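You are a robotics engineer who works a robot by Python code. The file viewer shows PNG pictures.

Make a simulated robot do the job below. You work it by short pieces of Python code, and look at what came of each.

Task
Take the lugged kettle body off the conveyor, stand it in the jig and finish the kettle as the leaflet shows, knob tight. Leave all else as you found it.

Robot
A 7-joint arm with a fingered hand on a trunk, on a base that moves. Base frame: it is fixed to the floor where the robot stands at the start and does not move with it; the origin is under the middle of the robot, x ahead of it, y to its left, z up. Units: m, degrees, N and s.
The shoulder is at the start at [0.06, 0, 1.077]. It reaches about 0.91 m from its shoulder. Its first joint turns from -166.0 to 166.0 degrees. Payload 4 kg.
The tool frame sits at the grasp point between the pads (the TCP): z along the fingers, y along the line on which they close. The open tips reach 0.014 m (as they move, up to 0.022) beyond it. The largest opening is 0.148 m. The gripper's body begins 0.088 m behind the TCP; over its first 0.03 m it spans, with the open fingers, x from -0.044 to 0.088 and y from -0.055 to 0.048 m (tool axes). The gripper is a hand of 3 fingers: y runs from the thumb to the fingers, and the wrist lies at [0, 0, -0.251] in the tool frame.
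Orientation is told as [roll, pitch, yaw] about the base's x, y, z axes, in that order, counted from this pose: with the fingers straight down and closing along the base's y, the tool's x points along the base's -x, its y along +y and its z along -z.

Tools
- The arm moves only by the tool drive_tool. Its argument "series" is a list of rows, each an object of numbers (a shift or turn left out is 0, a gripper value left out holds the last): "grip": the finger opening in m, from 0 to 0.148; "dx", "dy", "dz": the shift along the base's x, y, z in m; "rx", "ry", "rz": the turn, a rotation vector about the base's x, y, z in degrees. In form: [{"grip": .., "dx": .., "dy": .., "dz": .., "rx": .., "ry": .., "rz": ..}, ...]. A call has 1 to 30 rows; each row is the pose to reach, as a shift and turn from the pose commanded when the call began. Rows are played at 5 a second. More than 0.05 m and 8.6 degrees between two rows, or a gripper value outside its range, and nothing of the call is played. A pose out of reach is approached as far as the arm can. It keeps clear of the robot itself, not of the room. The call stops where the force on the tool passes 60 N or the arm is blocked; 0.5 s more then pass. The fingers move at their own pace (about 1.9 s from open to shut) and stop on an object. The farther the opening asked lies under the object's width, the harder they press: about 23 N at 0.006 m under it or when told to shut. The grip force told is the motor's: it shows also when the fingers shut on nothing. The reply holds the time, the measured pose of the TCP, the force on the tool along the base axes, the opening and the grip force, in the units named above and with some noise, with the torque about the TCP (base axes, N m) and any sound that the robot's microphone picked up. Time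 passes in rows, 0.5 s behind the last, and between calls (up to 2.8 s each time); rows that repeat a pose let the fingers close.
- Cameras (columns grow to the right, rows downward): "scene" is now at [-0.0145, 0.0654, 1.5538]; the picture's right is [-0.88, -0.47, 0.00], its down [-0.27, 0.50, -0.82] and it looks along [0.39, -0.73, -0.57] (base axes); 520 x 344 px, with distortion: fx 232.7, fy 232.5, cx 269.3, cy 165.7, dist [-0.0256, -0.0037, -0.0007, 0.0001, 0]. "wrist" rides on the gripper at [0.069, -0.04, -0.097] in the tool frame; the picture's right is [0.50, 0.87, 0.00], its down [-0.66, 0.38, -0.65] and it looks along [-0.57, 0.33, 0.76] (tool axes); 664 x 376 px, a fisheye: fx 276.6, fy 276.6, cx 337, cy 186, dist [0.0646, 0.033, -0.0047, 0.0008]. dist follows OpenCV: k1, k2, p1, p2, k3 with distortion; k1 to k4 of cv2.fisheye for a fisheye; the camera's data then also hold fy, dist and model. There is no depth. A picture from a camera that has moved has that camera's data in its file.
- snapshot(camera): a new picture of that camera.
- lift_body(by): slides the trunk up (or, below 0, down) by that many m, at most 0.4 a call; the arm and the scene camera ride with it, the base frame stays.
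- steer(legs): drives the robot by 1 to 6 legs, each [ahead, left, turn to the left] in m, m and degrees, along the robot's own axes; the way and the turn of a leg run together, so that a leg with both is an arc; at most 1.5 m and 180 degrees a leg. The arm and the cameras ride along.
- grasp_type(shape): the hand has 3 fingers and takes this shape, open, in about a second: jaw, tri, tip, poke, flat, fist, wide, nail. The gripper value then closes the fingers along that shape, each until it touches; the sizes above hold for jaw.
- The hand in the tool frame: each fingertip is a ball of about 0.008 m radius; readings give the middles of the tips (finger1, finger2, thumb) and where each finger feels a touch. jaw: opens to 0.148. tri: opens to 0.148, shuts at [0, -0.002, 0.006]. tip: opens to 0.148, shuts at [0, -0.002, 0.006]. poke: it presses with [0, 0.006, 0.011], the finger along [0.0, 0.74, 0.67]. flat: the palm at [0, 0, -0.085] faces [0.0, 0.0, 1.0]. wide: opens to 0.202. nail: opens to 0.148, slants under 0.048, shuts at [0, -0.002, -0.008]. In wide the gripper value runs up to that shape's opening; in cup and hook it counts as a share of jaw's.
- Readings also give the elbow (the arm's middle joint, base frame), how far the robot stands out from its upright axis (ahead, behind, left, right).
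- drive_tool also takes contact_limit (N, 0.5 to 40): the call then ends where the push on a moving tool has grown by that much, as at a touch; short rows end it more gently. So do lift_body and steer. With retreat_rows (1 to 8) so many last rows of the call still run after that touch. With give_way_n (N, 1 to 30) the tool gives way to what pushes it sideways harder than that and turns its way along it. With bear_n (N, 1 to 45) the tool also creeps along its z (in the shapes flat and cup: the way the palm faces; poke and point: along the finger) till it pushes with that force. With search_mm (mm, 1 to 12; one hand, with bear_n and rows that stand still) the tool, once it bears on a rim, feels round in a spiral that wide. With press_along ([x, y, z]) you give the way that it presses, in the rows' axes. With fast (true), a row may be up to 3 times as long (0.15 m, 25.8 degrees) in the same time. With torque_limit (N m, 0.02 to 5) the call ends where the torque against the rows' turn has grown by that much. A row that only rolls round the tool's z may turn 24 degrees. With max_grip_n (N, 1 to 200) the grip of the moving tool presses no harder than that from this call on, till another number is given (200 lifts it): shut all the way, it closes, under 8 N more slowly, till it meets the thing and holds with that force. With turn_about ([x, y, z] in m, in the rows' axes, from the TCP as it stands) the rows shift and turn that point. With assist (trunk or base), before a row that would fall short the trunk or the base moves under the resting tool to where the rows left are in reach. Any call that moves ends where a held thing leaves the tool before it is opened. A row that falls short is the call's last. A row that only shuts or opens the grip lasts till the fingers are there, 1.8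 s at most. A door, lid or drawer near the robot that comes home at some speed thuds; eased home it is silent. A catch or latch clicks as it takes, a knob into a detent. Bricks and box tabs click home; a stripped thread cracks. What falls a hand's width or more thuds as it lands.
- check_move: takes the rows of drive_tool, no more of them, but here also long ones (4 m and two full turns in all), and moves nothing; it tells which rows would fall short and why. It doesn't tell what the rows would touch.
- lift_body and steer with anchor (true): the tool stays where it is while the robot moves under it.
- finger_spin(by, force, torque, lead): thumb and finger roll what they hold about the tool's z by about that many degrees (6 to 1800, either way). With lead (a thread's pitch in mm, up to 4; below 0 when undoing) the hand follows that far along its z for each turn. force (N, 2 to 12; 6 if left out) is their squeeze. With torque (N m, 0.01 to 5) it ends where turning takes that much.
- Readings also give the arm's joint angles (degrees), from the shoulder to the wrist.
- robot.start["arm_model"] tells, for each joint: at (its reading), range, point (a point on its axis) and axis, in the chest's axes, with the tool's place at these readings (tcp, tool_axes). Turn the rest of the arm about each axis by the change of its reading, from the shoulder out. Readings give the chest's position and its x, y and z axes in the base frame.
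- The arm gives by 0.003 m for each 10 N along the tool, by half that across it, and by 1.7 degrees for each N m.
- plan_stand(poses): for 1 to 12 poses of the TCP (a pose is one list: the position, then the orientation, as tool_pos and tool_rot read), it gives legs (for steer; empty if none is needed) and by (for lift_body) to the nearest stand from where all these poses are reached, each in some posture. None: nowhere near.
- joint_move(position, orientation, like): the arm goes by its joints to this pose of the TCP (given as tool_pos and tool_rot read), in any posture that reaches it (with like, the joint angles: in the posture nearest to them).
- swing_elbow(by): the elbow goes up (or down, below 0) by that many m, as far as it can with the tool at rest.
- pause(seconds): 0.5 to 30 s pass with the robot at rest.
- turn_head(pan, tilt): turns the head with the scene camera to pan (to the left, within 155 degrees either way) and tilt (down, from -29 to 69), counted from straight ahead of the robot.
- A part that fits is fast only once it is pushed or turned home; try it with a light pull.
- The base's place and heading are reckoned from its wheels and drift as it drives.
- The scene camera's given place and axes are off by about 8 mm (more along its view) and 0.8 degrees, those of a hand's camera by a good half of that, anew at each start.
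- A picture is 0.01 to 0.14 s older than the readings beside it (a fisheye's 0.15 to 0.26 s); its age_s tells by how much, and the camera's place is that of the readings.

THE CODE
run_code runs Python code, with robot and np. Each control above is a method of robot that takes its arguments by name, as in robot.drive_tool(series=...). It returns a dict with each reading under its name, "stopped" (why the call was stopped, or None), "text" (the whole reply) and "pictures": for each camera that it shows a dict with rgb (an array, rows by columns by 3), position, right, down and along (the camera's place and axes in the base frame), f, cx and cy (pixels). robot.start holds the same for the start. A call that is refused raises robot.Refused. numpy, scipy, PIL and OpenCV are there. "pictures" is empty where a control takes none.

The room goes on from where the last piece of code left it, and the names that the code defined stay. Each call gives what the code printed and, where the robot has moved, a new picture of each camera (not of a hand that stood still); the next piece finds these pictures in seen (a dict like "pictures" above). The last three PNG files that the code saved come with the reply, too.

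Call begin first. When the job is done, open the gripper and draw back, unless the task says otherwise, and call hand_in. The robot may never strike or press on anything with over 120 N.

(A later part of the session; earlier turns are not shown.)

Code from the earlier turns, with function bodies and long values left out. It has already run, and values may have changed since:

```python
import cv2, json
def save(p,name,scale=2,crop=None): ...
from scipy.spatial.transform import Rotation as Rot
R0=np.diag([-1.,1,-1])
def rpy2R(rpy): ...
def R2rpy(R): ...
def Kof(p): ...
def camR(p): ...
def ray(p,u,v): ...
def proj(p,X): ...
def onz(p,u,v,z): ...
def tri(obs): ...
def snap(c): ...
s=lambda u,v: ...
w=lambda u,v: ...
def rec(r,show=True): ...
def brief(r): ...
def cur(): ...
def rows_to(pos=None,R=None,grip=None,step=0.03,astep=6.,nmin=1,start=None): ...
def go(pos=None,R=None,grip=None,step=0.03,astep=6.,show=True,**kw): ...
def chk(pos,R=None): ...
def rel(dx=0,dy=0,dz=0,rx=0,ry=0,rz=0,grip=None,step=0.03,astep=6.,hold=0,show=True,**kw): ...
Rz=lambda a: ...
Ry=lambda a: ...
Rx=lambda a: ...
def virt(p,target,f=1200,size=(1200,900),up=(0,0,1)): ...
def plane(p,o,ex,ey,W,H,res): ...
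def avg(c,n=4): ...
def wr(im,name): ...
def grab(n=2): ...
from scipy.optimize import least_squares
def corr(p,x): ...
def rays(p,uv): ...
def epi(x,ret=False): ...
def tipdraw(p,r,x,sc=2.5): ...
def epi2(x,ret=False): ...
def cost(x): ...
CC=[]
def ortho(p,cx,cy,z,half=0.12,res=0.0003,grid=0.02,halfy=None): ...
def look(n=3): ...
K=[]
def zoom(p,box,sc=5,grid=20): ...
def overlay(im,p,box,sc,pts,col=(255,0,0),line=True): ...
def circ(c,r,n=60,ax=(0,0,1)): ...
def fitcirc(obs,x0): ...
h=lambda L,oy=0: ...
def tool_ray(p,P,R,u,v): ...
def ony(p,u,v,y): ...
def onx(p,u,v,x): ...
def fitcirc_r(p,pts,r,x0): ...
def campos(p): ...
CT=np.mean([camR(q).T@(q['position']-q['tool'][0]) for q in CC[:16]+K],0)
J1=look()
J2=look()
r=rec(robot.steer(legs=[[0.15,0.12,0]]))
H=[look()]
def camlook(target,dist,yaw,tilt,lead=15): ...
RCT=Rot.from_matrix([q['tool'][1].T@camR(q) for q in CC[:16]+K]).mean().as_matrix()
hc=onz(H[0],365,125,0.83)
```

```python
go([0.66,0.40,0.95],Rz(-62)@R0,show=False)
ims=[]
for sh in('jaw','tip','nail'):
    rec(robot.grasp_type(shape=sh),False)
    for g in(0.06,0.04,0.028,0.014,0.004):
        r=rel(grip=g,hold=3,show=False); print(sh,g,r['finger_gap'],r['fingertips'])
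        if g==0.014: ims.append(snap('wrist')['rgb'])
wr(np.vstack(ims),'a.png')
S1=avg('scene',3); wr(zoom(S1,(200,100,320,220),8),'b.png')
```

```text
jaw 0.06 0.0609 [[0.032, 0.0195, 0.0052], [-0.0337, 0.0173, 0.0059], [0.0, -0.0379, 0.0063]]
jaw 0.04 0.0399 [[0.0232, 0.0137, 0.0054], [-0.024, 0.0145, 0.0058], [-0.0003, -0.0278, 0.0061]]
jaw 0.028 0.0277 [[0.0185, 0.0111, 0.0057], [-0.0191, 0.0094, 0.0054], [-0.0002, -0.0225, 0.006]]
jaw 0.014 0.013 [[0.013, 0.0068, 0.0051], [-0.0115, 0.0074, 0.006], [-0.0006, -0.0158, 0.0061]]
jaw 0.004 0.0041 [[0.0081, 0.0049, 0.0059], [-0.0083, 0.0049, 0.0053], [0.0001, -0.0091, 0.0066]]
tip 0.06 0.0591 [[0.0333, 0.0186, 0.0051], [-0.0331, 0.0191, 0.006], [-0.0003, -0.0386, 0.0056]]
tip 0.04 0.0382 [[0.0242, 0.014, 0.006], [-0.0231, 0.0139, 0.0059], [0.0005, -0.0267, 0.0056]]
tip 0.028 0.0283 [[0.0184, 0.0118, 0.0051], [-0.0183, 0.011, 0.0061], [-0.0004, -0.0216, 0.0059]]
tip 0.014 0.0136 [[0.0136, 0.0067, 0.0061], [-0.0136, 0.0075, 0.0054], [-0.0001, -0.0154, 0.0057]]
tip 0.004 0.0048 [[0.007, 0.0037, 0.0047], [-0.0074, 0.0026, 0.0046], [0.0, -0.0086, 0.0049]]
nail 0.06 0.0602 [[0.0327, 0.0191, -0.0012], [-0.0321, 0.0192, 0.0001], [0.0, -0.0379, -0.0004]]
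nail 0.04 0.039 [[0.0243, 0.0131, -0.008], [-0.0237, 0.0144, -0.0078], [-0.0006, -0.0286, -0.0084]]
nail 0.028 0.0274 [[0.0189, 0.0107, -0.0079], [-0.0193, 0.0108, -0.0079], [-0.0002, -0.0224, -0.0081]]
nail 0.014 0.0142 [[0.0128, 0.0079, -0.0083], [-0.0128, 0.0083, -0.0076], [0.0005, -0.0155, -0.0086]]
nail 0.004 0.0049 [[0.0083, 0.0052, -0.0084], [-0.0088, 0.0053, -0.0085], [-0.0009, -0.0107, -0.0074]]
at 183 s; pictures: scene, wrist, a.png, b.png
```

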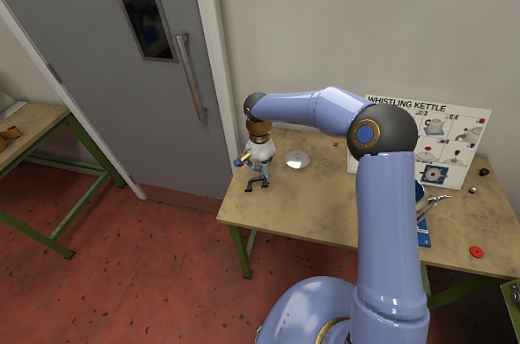

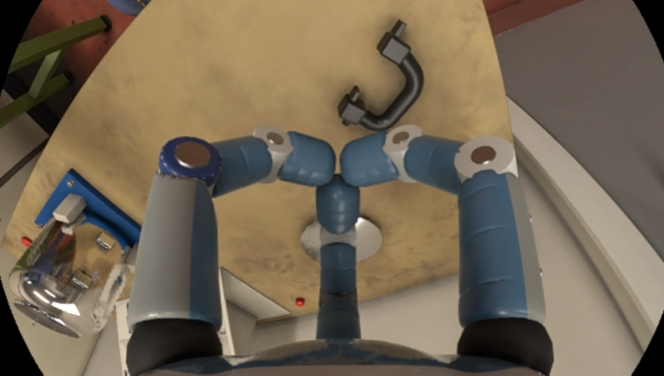

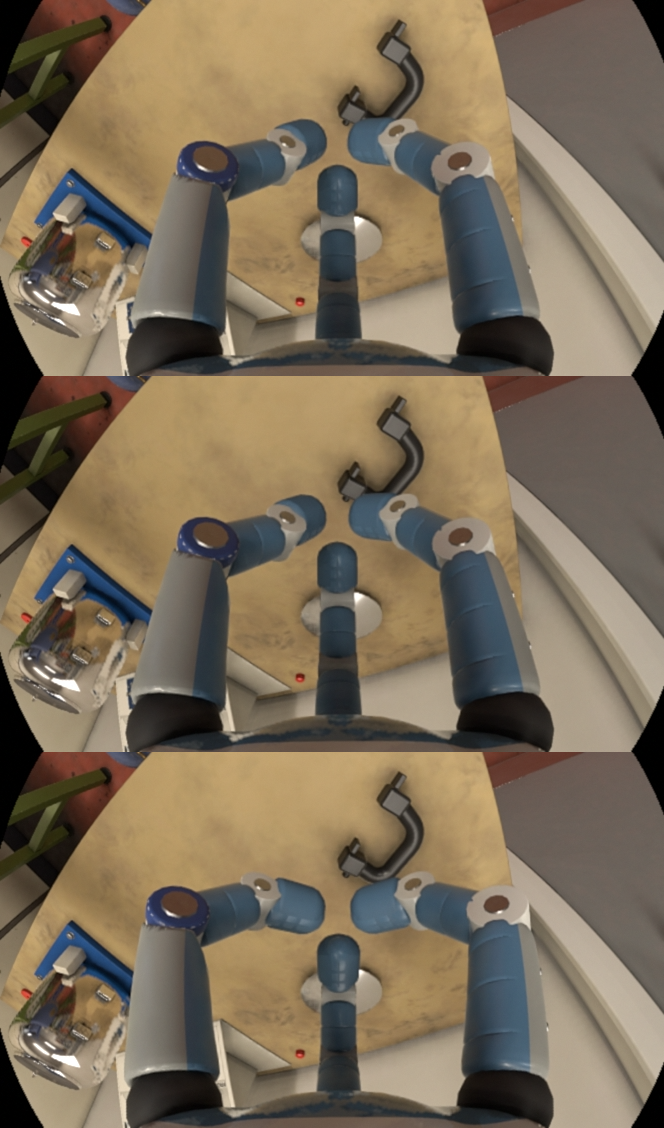

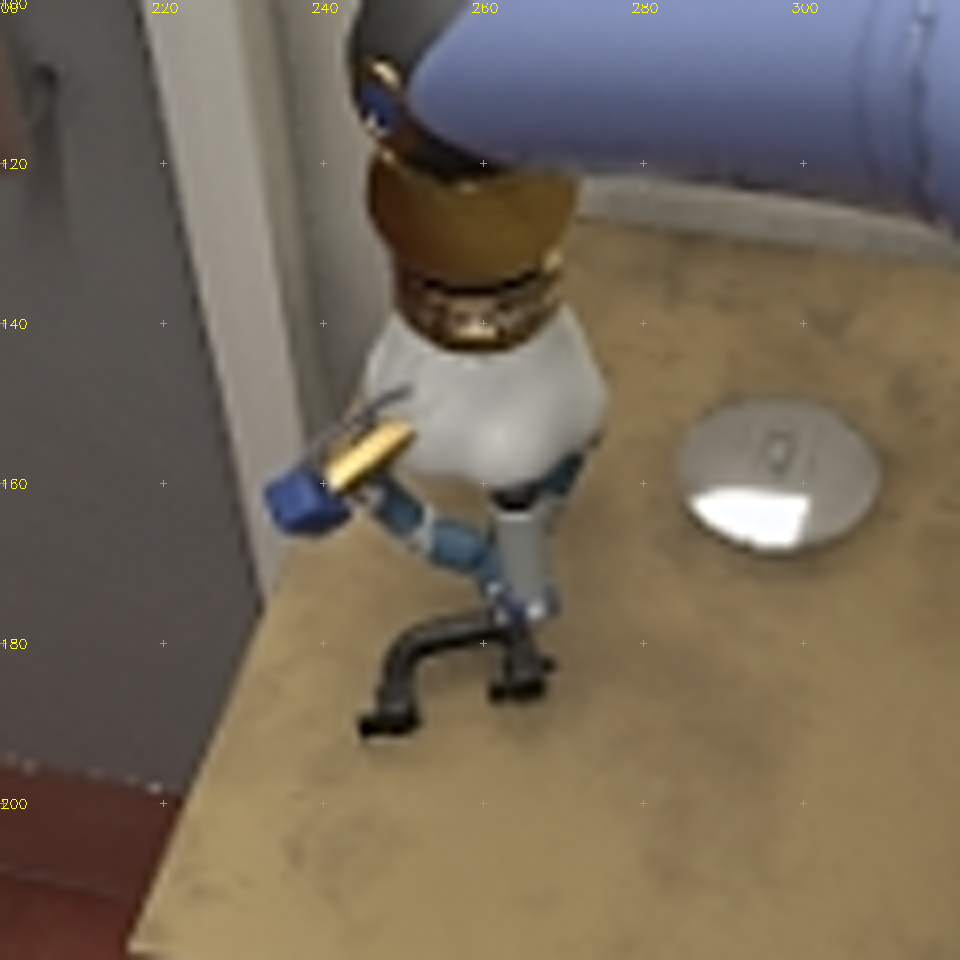

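```python
def sdbox(P,lo,hi,rr=0.0005):
    c=(np.array(lo)+hi)/2;e=(np.array(hi)-lo)/2-rr; q=abs(P-c)-e
    return np.linalg.norm(np.maximum(q,0),axis=-1)+np.minimum(q.max(-1),0)-rr
def sdpoly(P,L):
    best=None
    for a,b in zip(L[:-1],L[1:]):
        ab=b-a; t=np.clip((P-a)@ab/(ab@ab),0,1); d=np.linalg.norm(P-a-t[...,None]*ab,axis=-1)
        best=d if best is None else np.minimum(best,d)
    return best
def tube(m):
    A=np.array([m['bo']-0.004,m['a1'],0]);B=np.array([m['ob'],m['u1'],0]);C=np.array([m['ob'],m['u2'],0]);D=np.array([m['bo']-0.004,m['a2'],0])
    L=[A]
    for p0,p1,p2,k in((A,B,C,m['k1']),(B,C,D,m['k2'])):
        s=p1+(p0-p1)/np.linalg.norm(p0-p1)*k;e=p1+(p2-p1)/np.linalg.norm(p2-p1)*k
        for t in np.linspace(0,1,5): L.append((1-t)**2*s+2*t*(1-t)*p1+t*t*e)
    return np.array(L+[D])
def hboxes(m):
    return [([0,0,-m['bt']],[m['bo'],m['bh'],m['bt']]),([0,-m['D'],-m['bt']],[m['bo'],m['bh']-m['D'],m['bt']]),
            ([m['t0'],-m['L1'],-m['tw']],[m['t1'],0.001,m['tw']]),([m['t0'],-m['D']-m['L2'],-m['tw']],[m['t1'],-m['D']+.001,m['tw']])]
def hsdf(P,m):
    d=sdpoly(P,tube(m))-m['rt']
    for i,(lo,hi) in enumerate(hboxes(m)): d=np.minimum(d,sdbox(P,lo,hi,0.001 if i<2 else 0.0005))
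    a=np.hypot(P[...,0]-m['po'],P[...,2])-m['pr']; b=abs(P[...,1]-m['bh']-m['pl']/2)-m['pl']/2
    return np.minimum(d,np.hypot(np.maximum(a,0),np.maximum(b,0))+np.minimum(np.maximum(a,b),0))
m0=dict(bo=0.018,bh=0.016,bt=0.009,D=0.0653,t0=0.0002,t1=0.004,L1=0.011,L2=0.013,tw=0.007,po=0.011,pr=0.0025,pl=0.006,rt=0.0068,ob=0.044,a1=0.008,u1=0.008,u2=-0.046,a2=-0.057,k1=0.016,k2=0.014)
def contour(p,cen,rad=0.07,thr=78):
    uv=proj(p,cen)[0]; g=cv2.resize(p['rgb'][...,0],None,fx=4,fy=4,interpolation=cv2.INTER_CUBIC)
    mk=np.zeros_like(g); cv2.fillPoly(mk,[((proj(p,circ(cen,rad))+.5)*4).astype(np.int32)],1)
    bw=((g<thr)&(mk>0)).astype(np.uint8); bw=cv2.morphologyEx(bw,cv2.MORPH_CLOSE,np.ones((9,9)))
    cs=cv2.findContours(bw,cv2.RETR_EXTERNAL,cv2.CHAIN_APPROX_NONE)[0]; c=max(cs,key=cv2.contourArea)[:,0]
    return (c[::8]+.5)/4-.5
o_=np.array([0.884,0.467,0]);u_=np.array([0.467,-0.884,0]);Rh0=np.c_[o_,u_,np.cross(o_,u_)];Rh0=Rot.from_matrix(Rh0).as_matrix()
Ph0=np.array([0.6925,0.3935,0.830])-0.009*o_-0.008*u_
OB=[]
for p in H:
    c=contour(p,hc,0.065,88); d=rays(p,c)@camR(p).T; t0=(0.83-p['position'][2])/d[:,2]
    OB.append((p,c,d,t0))
keys=list(m0); ts=np.linspace(-0.018,0.018,37)
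def hres(x):
    m=dict(zip(keys,x[:len(keys)])); y=x[len(keys):]; P=Ph0+y[:3];R=Rot.from_rotvec(y[3:6]).as_matrix()@Rh0
    out=[]
    for k,(p,c,d,t0) in enumerate(OB):
        X=p['position']+y[6+3*k:9+3*k]+d[:,None]*(t0[:,None]+ts)[...,None]
        out.append(hsdf((X-P)@R,m).min(1)/0.0003)
    return np.r_[np.concatenate(out),y[6:]/0.0007,(x[:len(keys)]-list(m0.values()))/0.003]
f=least_squares(hres,np.r_[list(m0.values()),np.zeros(6+12)],loss='soft_l1',x_scale=0.001,diff_step=None,max_nfev=25)
HM=dict(zip(keys,f.x[:len(keys)]));y=f.x[len(keys):];Ph=Ph0+y[:3];Rh=Rot.from_rotvec(y[3:6]).as_matrix()@Rh0
print({k:round(v,4) for k,v in HM.items()}); print(Ph,Rh.round(3),y[6:].round(4),np.median(abs(f.fun)))
def boxlines(lo,hi):
    c=[[ (lo,hi)[i][0],(lo,hi)[j][1],(lo,hi)[k][2]] for i,j,k in((0,0,0),(1,0,0),(1,1,0),(0,1,0),(0,0,0),(0,0,1),(1,0,1),(1,0,0),(1,0,1),(1,1,1),(1,1,0),(1,1,1),(0,1,1),(0,1,0),(0,1,1),(0,0,1))]
    return np.array(c)
def drawh(im,p,b,sc,P,R,col=(255,0,0)):
    for lo,hi in hboxes(HM): overlay(im,p,b,sc,P+boxlines(lo,hi)@R.T,col)
    overlay(im,p,b,sc,P+tube(HM)@R.T,col); overlay(im,p,b,sc,P+circ([HM['po'],HM['bh']+HM['pl'],0],HM['pr'],ax=(0,1,0))@R.T,col); return im
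ims=[]
for k,(p,c,d,t0) in enumerate(OB):
    u,v=c.mean(0).astype(int); b=(u-75,max(v-70,0),u+75,max(v-70,0)+140); im=zoom(p,b,5,0)
    for q in c: cv2.circle(im,tuple(((q-b[:2]+.5)*5).astype(int)),1,(0,255,0),-1)
    ims.append(drawh(im,p,b,5,Ph-y[6+3*k:9+3*k],Rh))
wr(np.vstack([np.hstack(ims[:2]),np.hstack(ims[2:])]),'a.png')
```

```text
{'bo': np.float64(0.0191), 'bh': np.float64(0.0174), 'bt': np.float64(0.0095), 'D': np.float64(0.0618), 't0': np.float64(0.0019), 't1': np.float64(0.0066), 'L1': np.float64(0.0092), 'L2': np.float64(0.0114), 'tw': np.float64(0.0062), 'po': np.float64(0.0121), 'pr': np.float64(0.004), 'pl': np.float64(0.0071), 'rt': np.float64(0.0081), 'ob': np.float64(0.0451), 'a1': np.float64(0.0084), 'u1': np.float64(0.0161), 'u2': np.float64(-0.0414), 'a2': np.float64(-0.0526), 'k1': np.float64(0.0239), 'k2': np.float64(0.0138)}
[0.67860488 0.39905631 0.82951677] [[ 0.884  0.465 -0.04 ]
 [ 0.465 -0.885 -0.024]
 [-0.047  0.003 -0.999]] [ 0.0001 -0.0001  0.0013 -0.0002  0.0002 -0.0014 -0.0005  0.0006 -0.0004
  0.0009 -0.0013  0.0001] 0.9970672200132654
at 183 s; pictures: a.png
```

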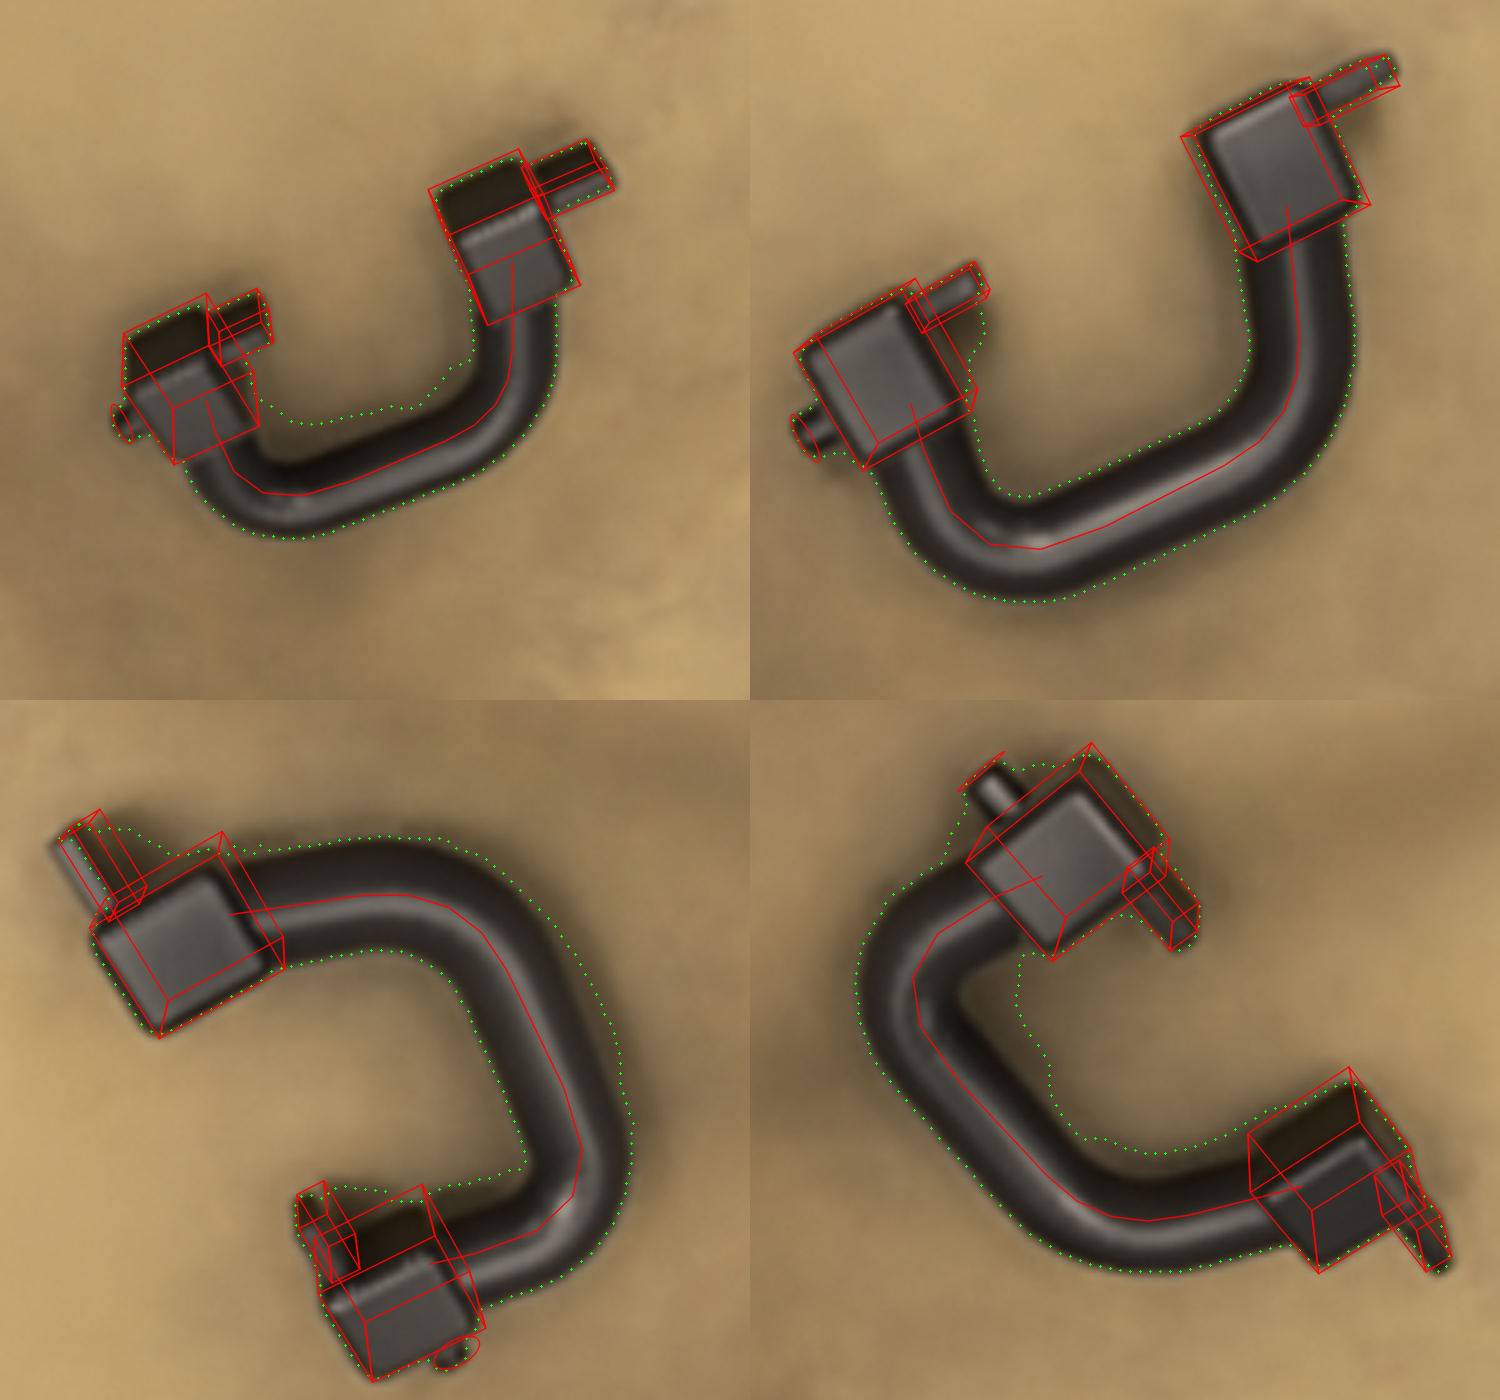

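```python
from scipy.ndimage import map_coordinates, gaussian_filter1d
def contour(p,cen,rad=0.07,thr=21):
    f=p['rgb'].astype(np.float32); g=cv2.resize(f[...,0]-f[...,2],None,fx=4,fy=4,interpolation=cv2.INTER_CUBIC); g=cv2.GaussianBlur(g,(0,0),2)
    mk=np.zeros(g.shape,np.uint8); cv2.fillPoly(mk,[((proj(p,circ(cen,rad))+.5)*4).astype(np.int32)],1)
    bw=((g<thr)&(mk>0)).astype(np.uint8); bw=cv2.morphologyEx(bw,cv2.MORPH_CLOSE,np.ones((7,7)))
    cs=cv2.findContours(bw,cv2.RETR_EXTERNAL,cv2.CHAIN_APPROX_NONE)[0]; c=max(cs,key=cv2.contourArea)[:,0].astype(float)
    c=gaussian_filter1d((c+.5)/4-.5,3,axis=0,mode='wrap'); t=np.roll(c,-2,0)-np.roll(c,2,0); n=np.c_[-t[:,1],t[:,0]]; n/=np.linalg.norm(n,axis=1)[:,None]
    c=c[::8];n=n[::8]; s=np.linspace(-2.5,2.5,26); X=c[:,None]+n[:,None]*s[:,None]
    v=map_coordinates(f[...,0],[X[...,1],X[...,0]],order=3); gr=np.gradient(v,axis=1)
    if gr.mean()<0: gr=-gr
    k=gr.argmax(1); ok=(k>0)&(k<25)&(gr.max(1)>1.5)
    return X[np.arange(len(c)),k][ok]
OB=[]
for p in H:
    c=contour(p,hc,0.065,24); d=rays(p,c)@camR(p).T; t0=(0.83-p['position'][2])/d[:,2]
    OB.append((p,c,d,t0))
f=least_squares(hres,np.r_[list(m0.values()),np.zeros(6+12)],loss='soft_l1',x_scale=0.001,max_nfev=30)
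HM=dict(zip(keys,f.x[:len(keys)]));y=f.x[len(keys):];Ph=Ph0+y[:3];Rh=Rot.from_rotvec(y[3:6]).as_matrix()@Rh0
print({k:round(float(v),4) for k,v in HM.items()}); print(Ph,Rh.round(3),y[6:].round(4),np.median(abs(f.fun)))
ims=[]
for k,(p,c,d,t0) in enumerate(OB):
    u,v=c.mean(0).astype(int); b=(u-75,max(v-70,0),u+75,max(v-70,0)+140); im=zoom(p,b,5,0)
    for q in c: cv2.circle(im,tuple(((q-b[:2]+.5)*5).astype(int)),1,(0,255,0),-1)
    ims.append(drawh(im,p,b,5,Ph-y[6+3*k:9+3*k],Rh))
wr(np.vstack([np.hstack(ims[:2]),np.hstack(ims[2:])]),'a.png')
```

```text
{'bo': 0.0188, 'bh': 0.0162, 'bt': 0.0099, 'D': 0.0627, 't0': 0.0016, 't1': 0.006, 'L1': 0.0106, 'L2': 0.0127, 'tw': 0.0077, 'po': 0.0117, 'pr': 0.0033, 'pl': 0.0075, 'rt': 0.0074, 'ob': 0.0447, 'a1': 0.0079, 'u1': 0.0143, 'u2': -0.0438, 'a2': -0.0541, 'k1': 0.0222, 'k2': 0.0136}
[0.67950344 0.39794909 0.82898487] [[ 0.884  0.467 -0.003]
 [ 0.467 -0.884 -0.   ]
 [-0.003 -0.002 -1.   ]] [-0.0006 -0.0002  0.0023  0.0002  0.0003 -0.002  -0.      0.001  -0.0012
  0.0007 -0.0023  0.0014] 0.8179930353992166
at 183 s; pictures: a.png
```

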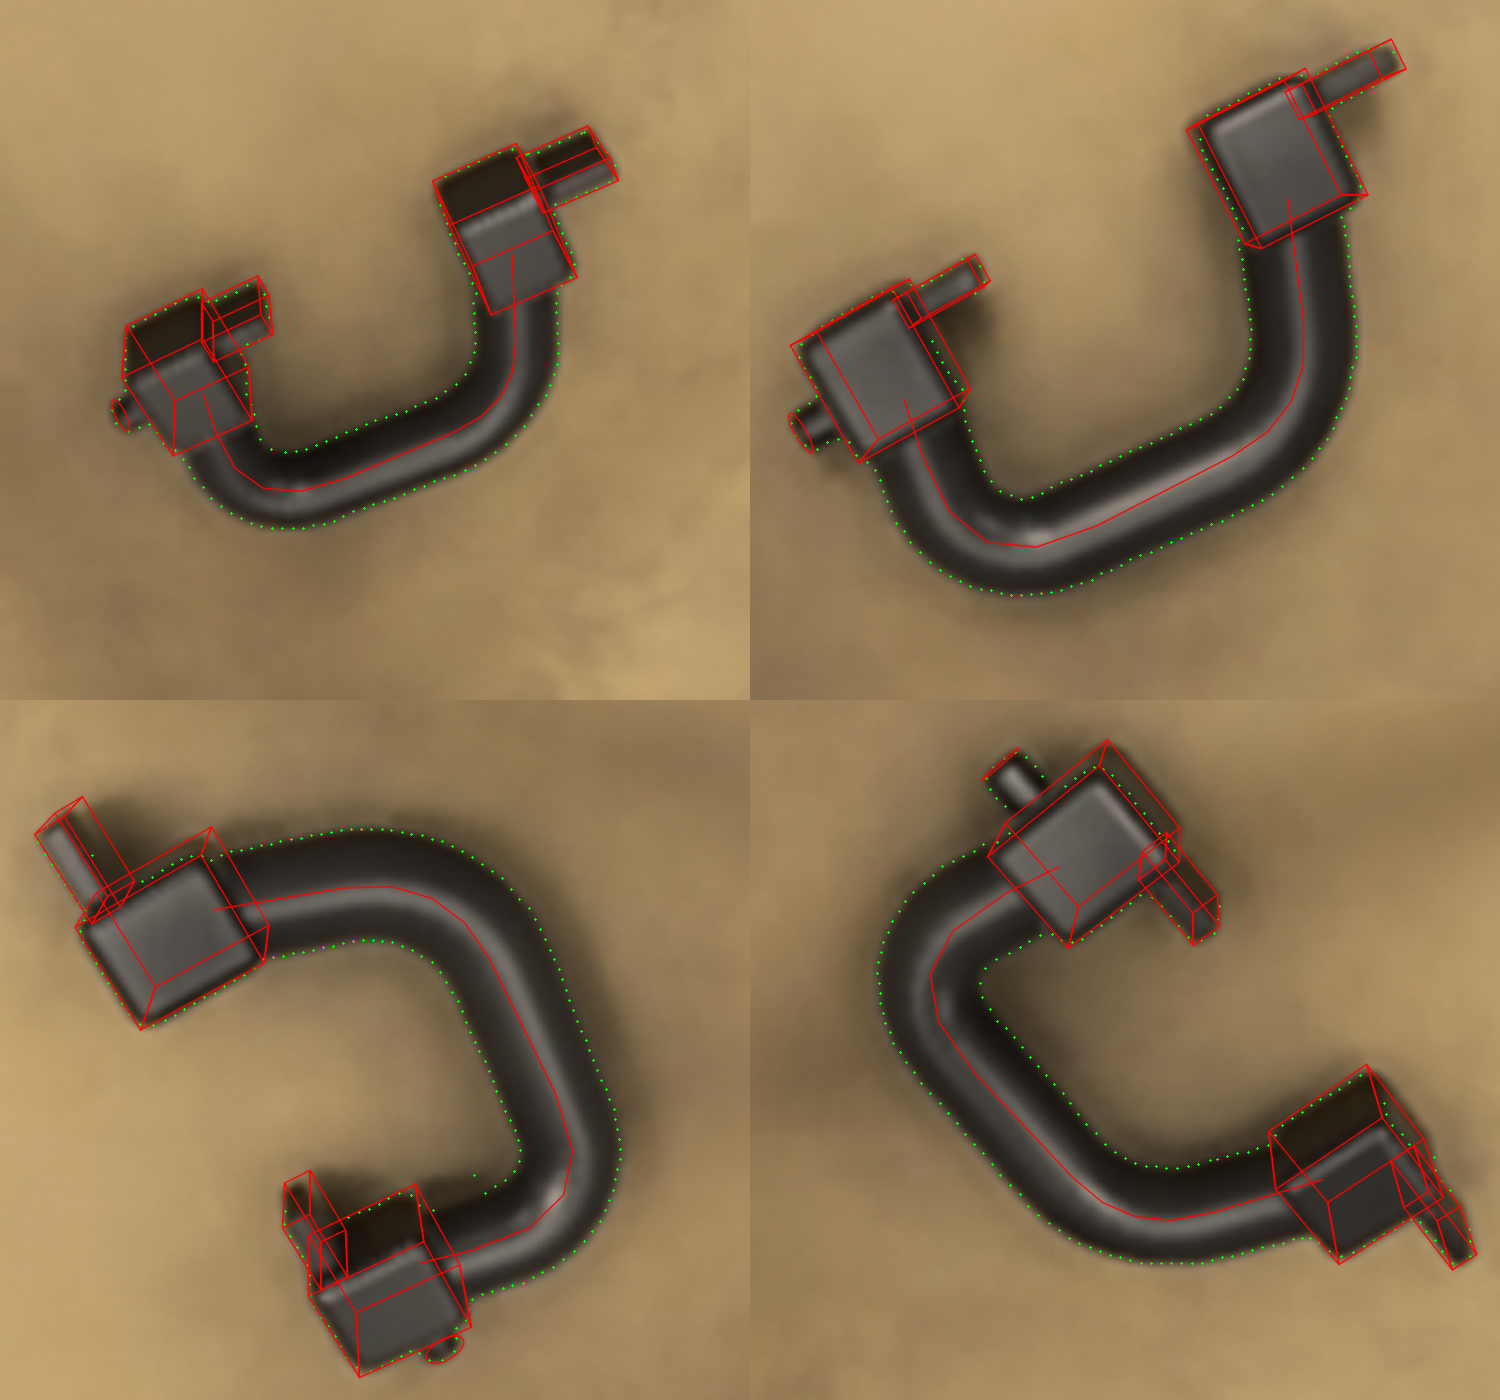

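```python
rec(robot.grasp_type(shape='jaw'),False)
go([0.62,0.25,1.02],Rz(-62)@R0,show=False)
r=rec(robot.steer(legs=[[-0.075,0.15,0]]),False); print(r['robot x, y, heading'],r['tool_pos'])
rec(robot.turn_head(pan=-25,tilt=48),False)
LG=[]
lc=np.array([0.647,0.041,0.915])
def cam_pose(cam,R): return np.array(cam)-R@RCT@CT
for cam,R in (([0.647,0.12,1.13],Rx(-0)@Rz(-120)@R0),):
    P=cam_pose(cam,R); print(P); go(P,R); LG.append(look())
wr(zoom(LG[0],(240,0,440,160),7),'a.png')
```

```text
[0.0696, 0.2667, 0.0] [0.5437, 0.4001, 1.0197]
[0.64658968 0.04701991 1.02807089]
tool_pos: [0.6447, 0.0476, 1.0299] | tool_rot: [-0.1, 0.0, -120.0] | force: [0.1, 0.4, -0.2] | moment: [-0.01, -0.01, -0.01] | finger_gap: 0.148 | grasp_force: 0.1 | joint angles: [38.5, 41.2, 27.2, 67.6, -18.0, 75.3, 17.3] | joints allow a turn about the tool's z of: [170.0, -210.0]
at 193 s; pictures: scene, wrist, a.png
```

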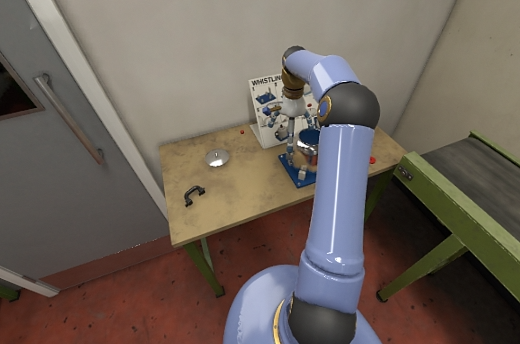

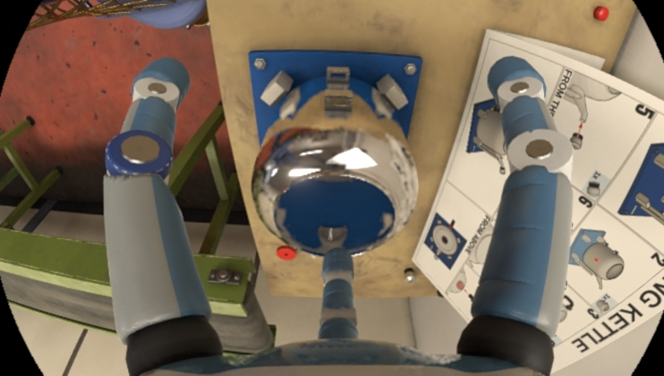

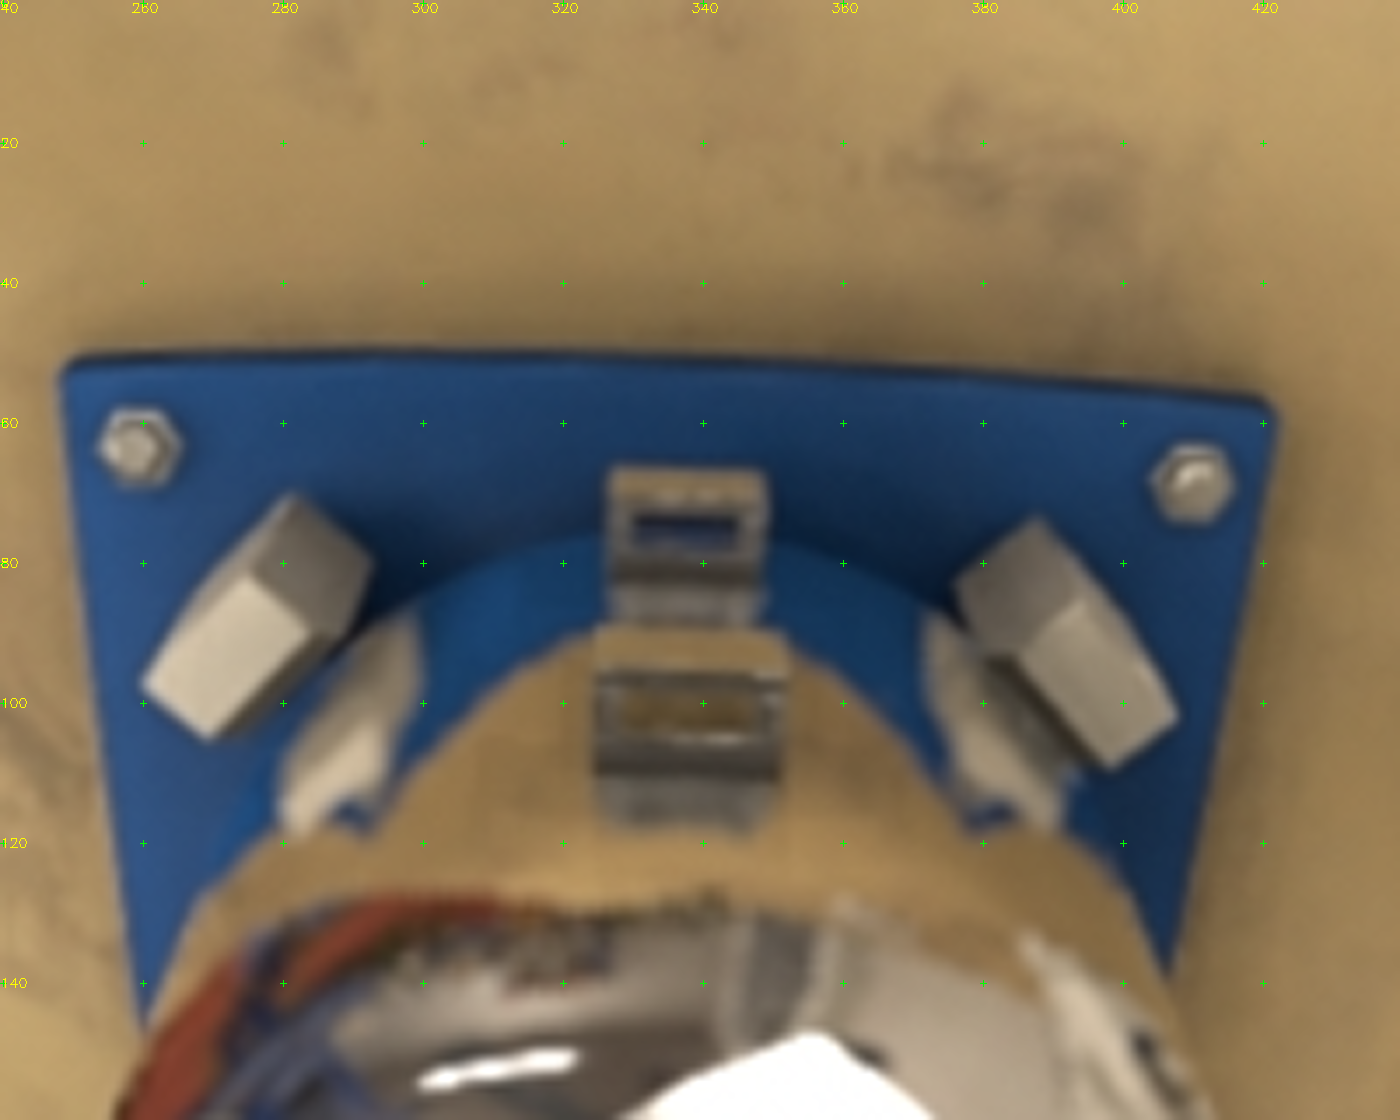

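```python
go([0.62,0.10,1.03],Rz(-30)@R0,show=False)
go([0.60,0.085,0.975],Rz(-40)@R0); LG.append(look())
go([0.63,0.10,1.03],Rz(-90)@R0,show=False)
go([0.67,0.09,1.03],Rz(-185)@R0,show=False)
go([0.68,0.09,0.985],Rz(-185)@R0); LG.append(look())
for k,n in((1,'a.png'),(2,'b.png')):
    u,v=proj(LG[k],[0.647,0.04,0.90])[0].astype(int); b=(u-70,max(0,v-60),u+70,max(0,v-60)+120); wr(zoom(LG[k],b,9,10),n)
```

```text
tool_pos: [0.6003, 0.0846, 0.9743] | tool_rot: [0.0, 0.1, -40.0] | force: [-0.1, 0.8, 0.7] | moment: [0.0, 0.0, -0.01] | finger_gap: 0.148 | grasp_force: 0.1 | joint angles: [51.7, 39.4, 45.1, 89.8, -30.0, 63.6, -49.3] | joints allow a turn about the tool's z of: [280.0, -140.0]
tool_pos: [0.6784, 0.0902, 0.9848] | tool_rot: [0.1, -0.2, 175.2] | force: [0.5, 0.1, 0.0] | moment: [0.01, -0.02, -0.02] | finger_gap: 0.148 | grasp_force: 0.1 | joint angles: [25.3, 44.7, 13.7, 66.1, -10.3, 70.5, 82.8] | joints allow a turn about the tool's z of: [100.0, -280.0]
at 205 s; pictures: scene, wrist, a.png, b.png
```

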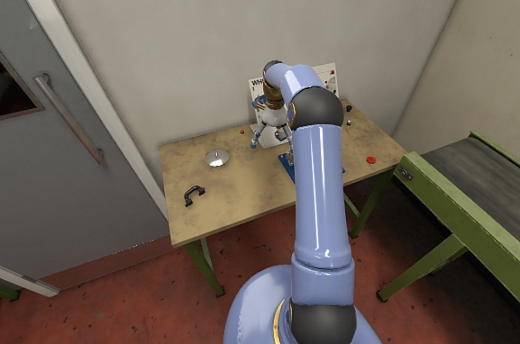

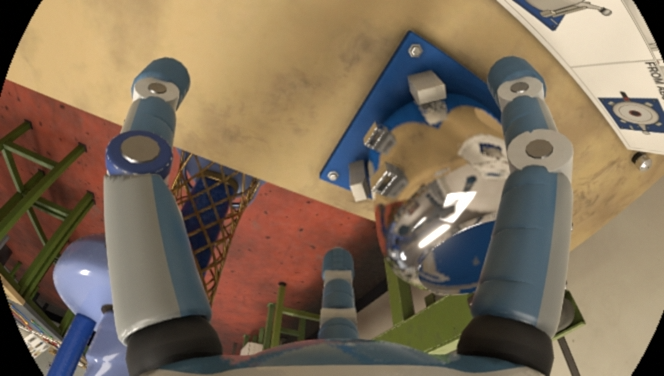

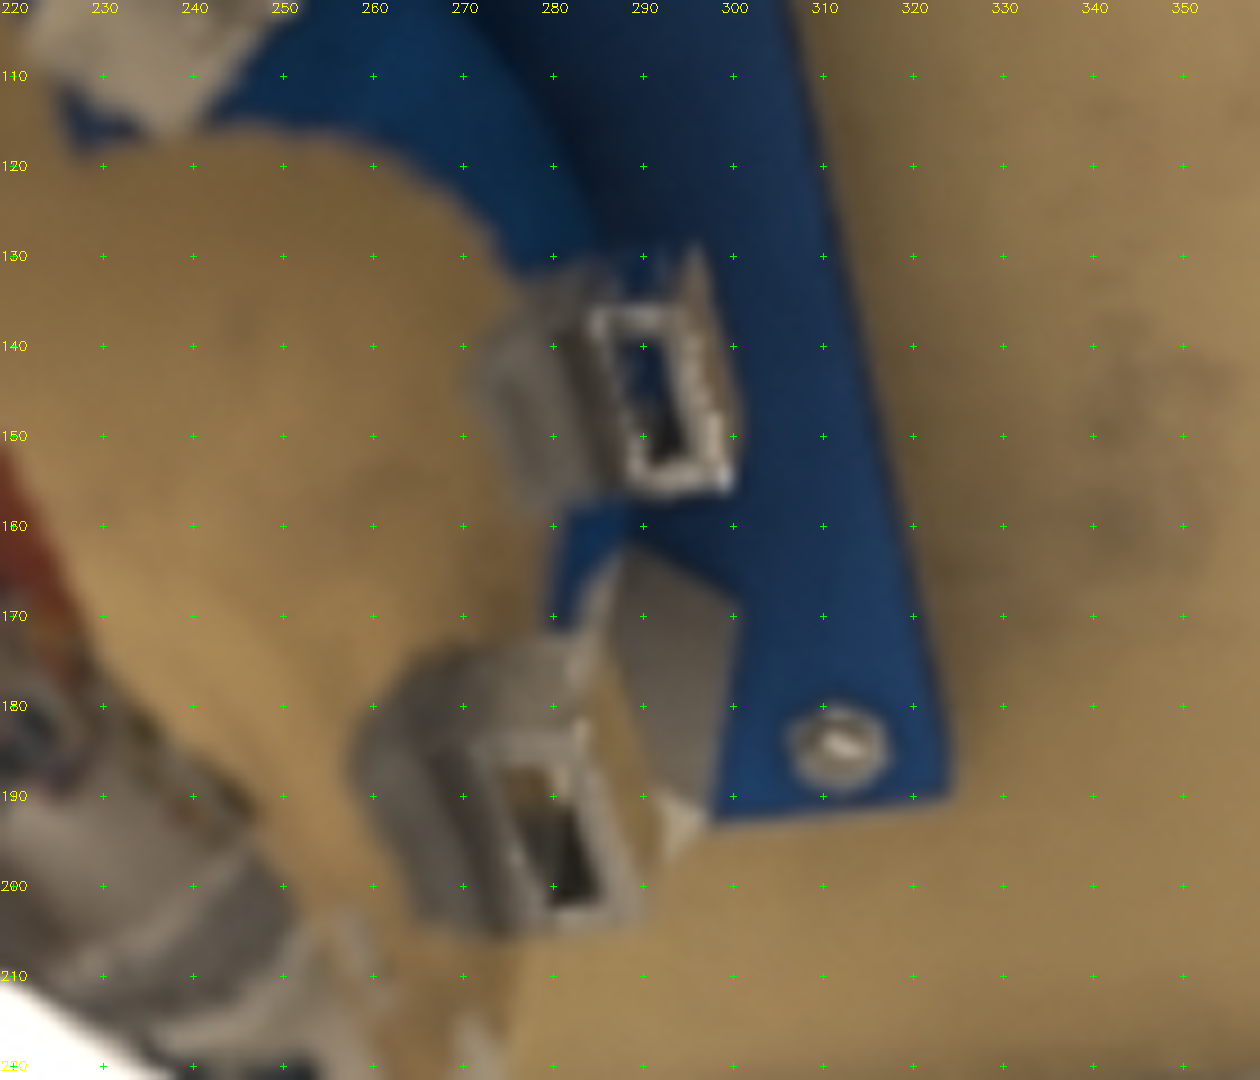

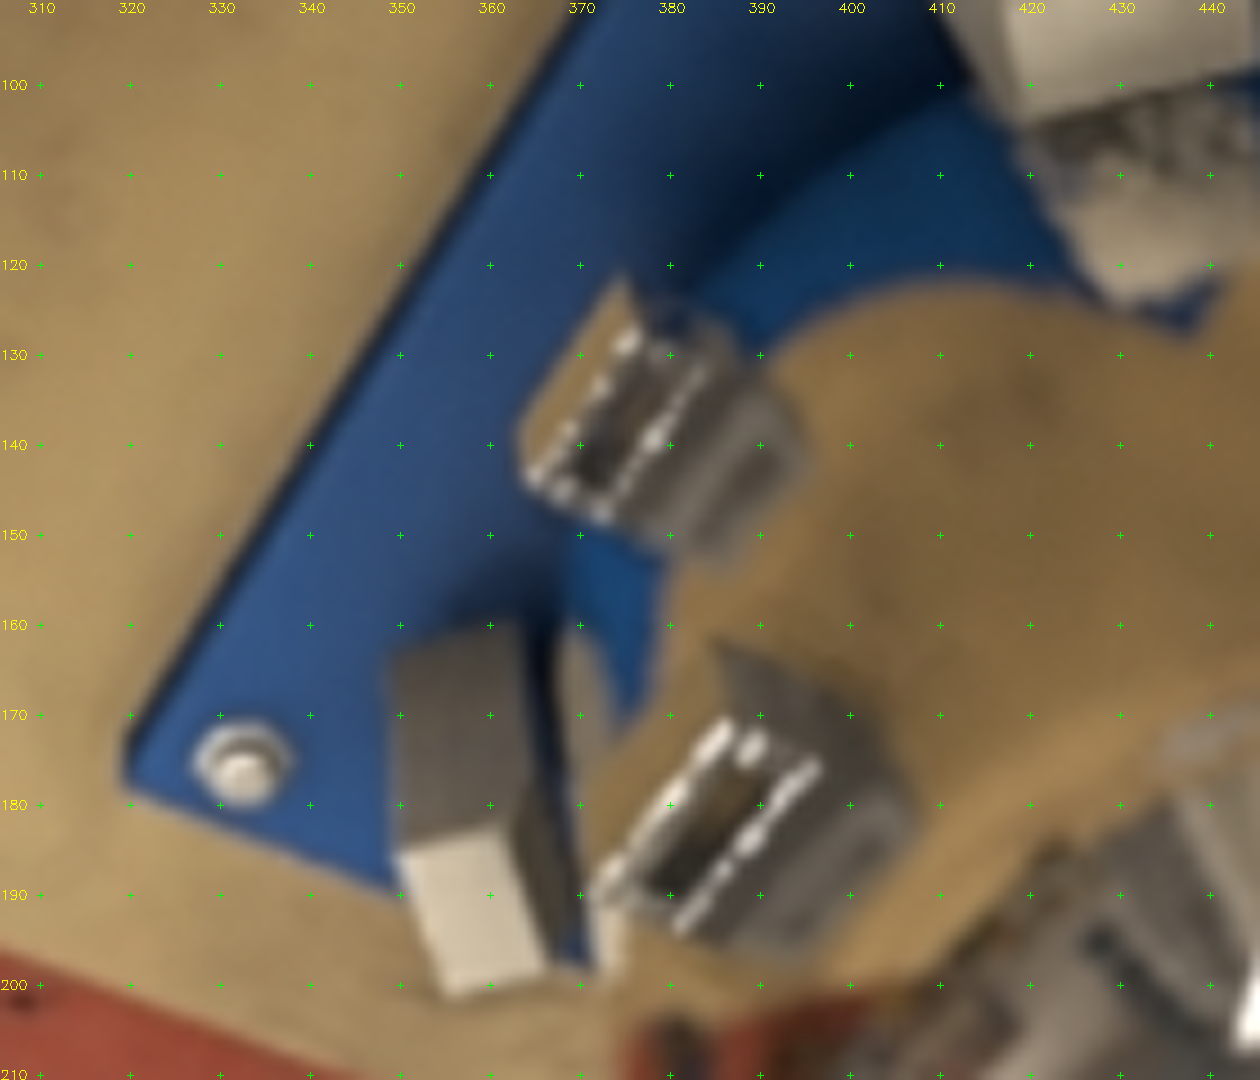

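```python
UL=tri([(LG[0],338.2,101.0),(LG[1],279.7,194.3),(LG[2],384.0,182.6)]);print('upper',UL)
LL=tri([(LG[0],337.6,75.7),(LG[1],291.3,146.0),(LG[2],374.2,138.7)]);print('lower',LL)
print('bolt FL',tri([(LG[0],259.2,63.6),(LG[2],332.5,175.5)]),'bolt BL',tri([(LG[0],410,68.7),(LG[1],311.7,184.7)]))
ims=[]
for z in(UL[0][2],LL[0][2]):
    ims.append(np.hstack([ortho(p,UL[0][0],UL[0][1],z,0.02,res=0.00008,grid=0.005) for p in LG]))
wr(np.vstack(ims),'a.png')
```

```text
upper (array([0.6467, 0.038 , 0.9378]), [0.0002, 0.0, 0.0002])
lower (array([0.6464, 0.0382, 0.8772]), [0.0007, 0.0004, 0.0003])
bolt FL (array([0.5626, 0.0409, 0.8362]), [0.0003, 0.0003]) bolt BL (array([0.7249, 0.0345, 0.8367]), [0.0003, 0.0003])
at 205 s; pictures: a.png
```

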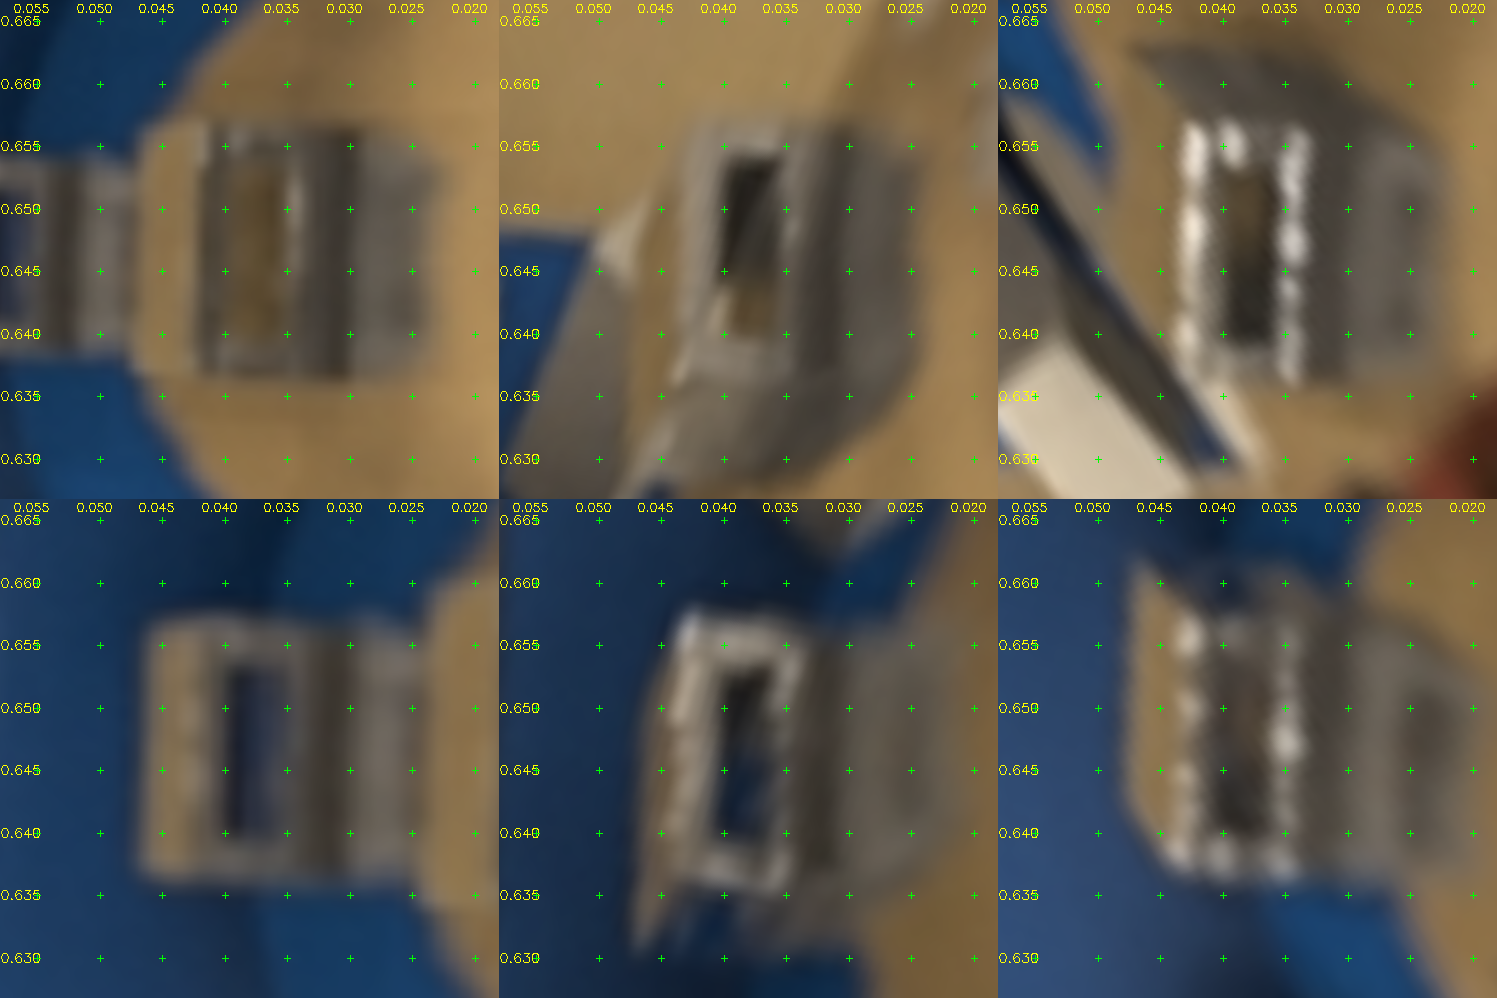

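```python
def fithandle(obs,P0,R0_,wp=0.01,wr_=0.3):
    # obs: list of (p, contour pixels)
    Z=[]
    for p,c in obs:
        d=rays(p,c)@camR(p).T; n=R0_[:,2]; t0=((P0-p['position'])@n)/(d@n); Z.append((p,d,t0))
    cen=np.array([0.03,-0.02,0])
    def pose(y):
        R=Rot.from_rotvec(y[3:6]).as_matrix()@R0_; return P0+R0_@cen+y[:3]-R@cen,R
    def res(y):
        P,R=pose(y); out=[]
        for p,d,t0 in Z:
            X=p['position']+d[:,None]*(t0[:,None]+np.linspace(-.025,.025,51))[...,None]
            out.append(hsdf((X-P)@R,HM).min(1)/0.0003)
        return np.r_[np.concatenate(out),y[:3]/wp,y[3:]/wr_]
    f=least_squares(res,np.zeros(6),loss='soft_l1',x_scale=[.001]*3+[.02]*3,max_nfev=40)
    print('fit',np.median(abs(f.fun)).round(2),f.x[:3].round(4),np.degrees(f.x[3:]).round(1))
    return pose(f.x)
go([0.66,0.20,1.05],Rz(-120)@R0,show=False)
go([0.68,0.33,1.0],Rz(-30)@R0,show=False)
Rg=Rz(57.9)@R0
Pg=Ph+Rh@[0.0497,-0.018,0]; print(Pg)
go([Pg[0],Pg[1],0.90],Rg)
p=look(); H.append(p)
c=contour(p,hc,0.065,24)
Ph1,Rh1=fithandle([(p,c)],Ph,Rh,0.003,0.02); print(Ph1,Rh1.round(3))
b=(230,0,450,190); im=zoom(p,b,6); wr(drawh(im,p,b,6,Ph1,Rh1),'a.png')
```

```text
[0.71502602 0.43709269 0.82886401]
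tool_pos: [0.7139, 0.4375, 0.9002] | tool_rot: [0.1, 0.1, 58.3] | force: [-0.8, 1.1, 0.4] | moment: [-0.03, -0.02, 0.0] | finger_gap: 0.148 | grasp_force: 0.0 | joint angles: [7.7, 67.2, 56.2, 59.4, -52.1, 76.1, -108.5] | joints allow a turn about the tool's z of: [320.0, -70.0]
fit 0.75 [-0.0001  0.0006  0.0015] [-2.6  1.4  0.1]
[0.67947319 0.39855068 0.83231354] [[ 0.883  0.469 -0.027]
 [ 0.468 -0.883 -0.046]
 [-0.045  0.028 -0.999]]
at 216 s; pictures: scene, wrist, a.png
```

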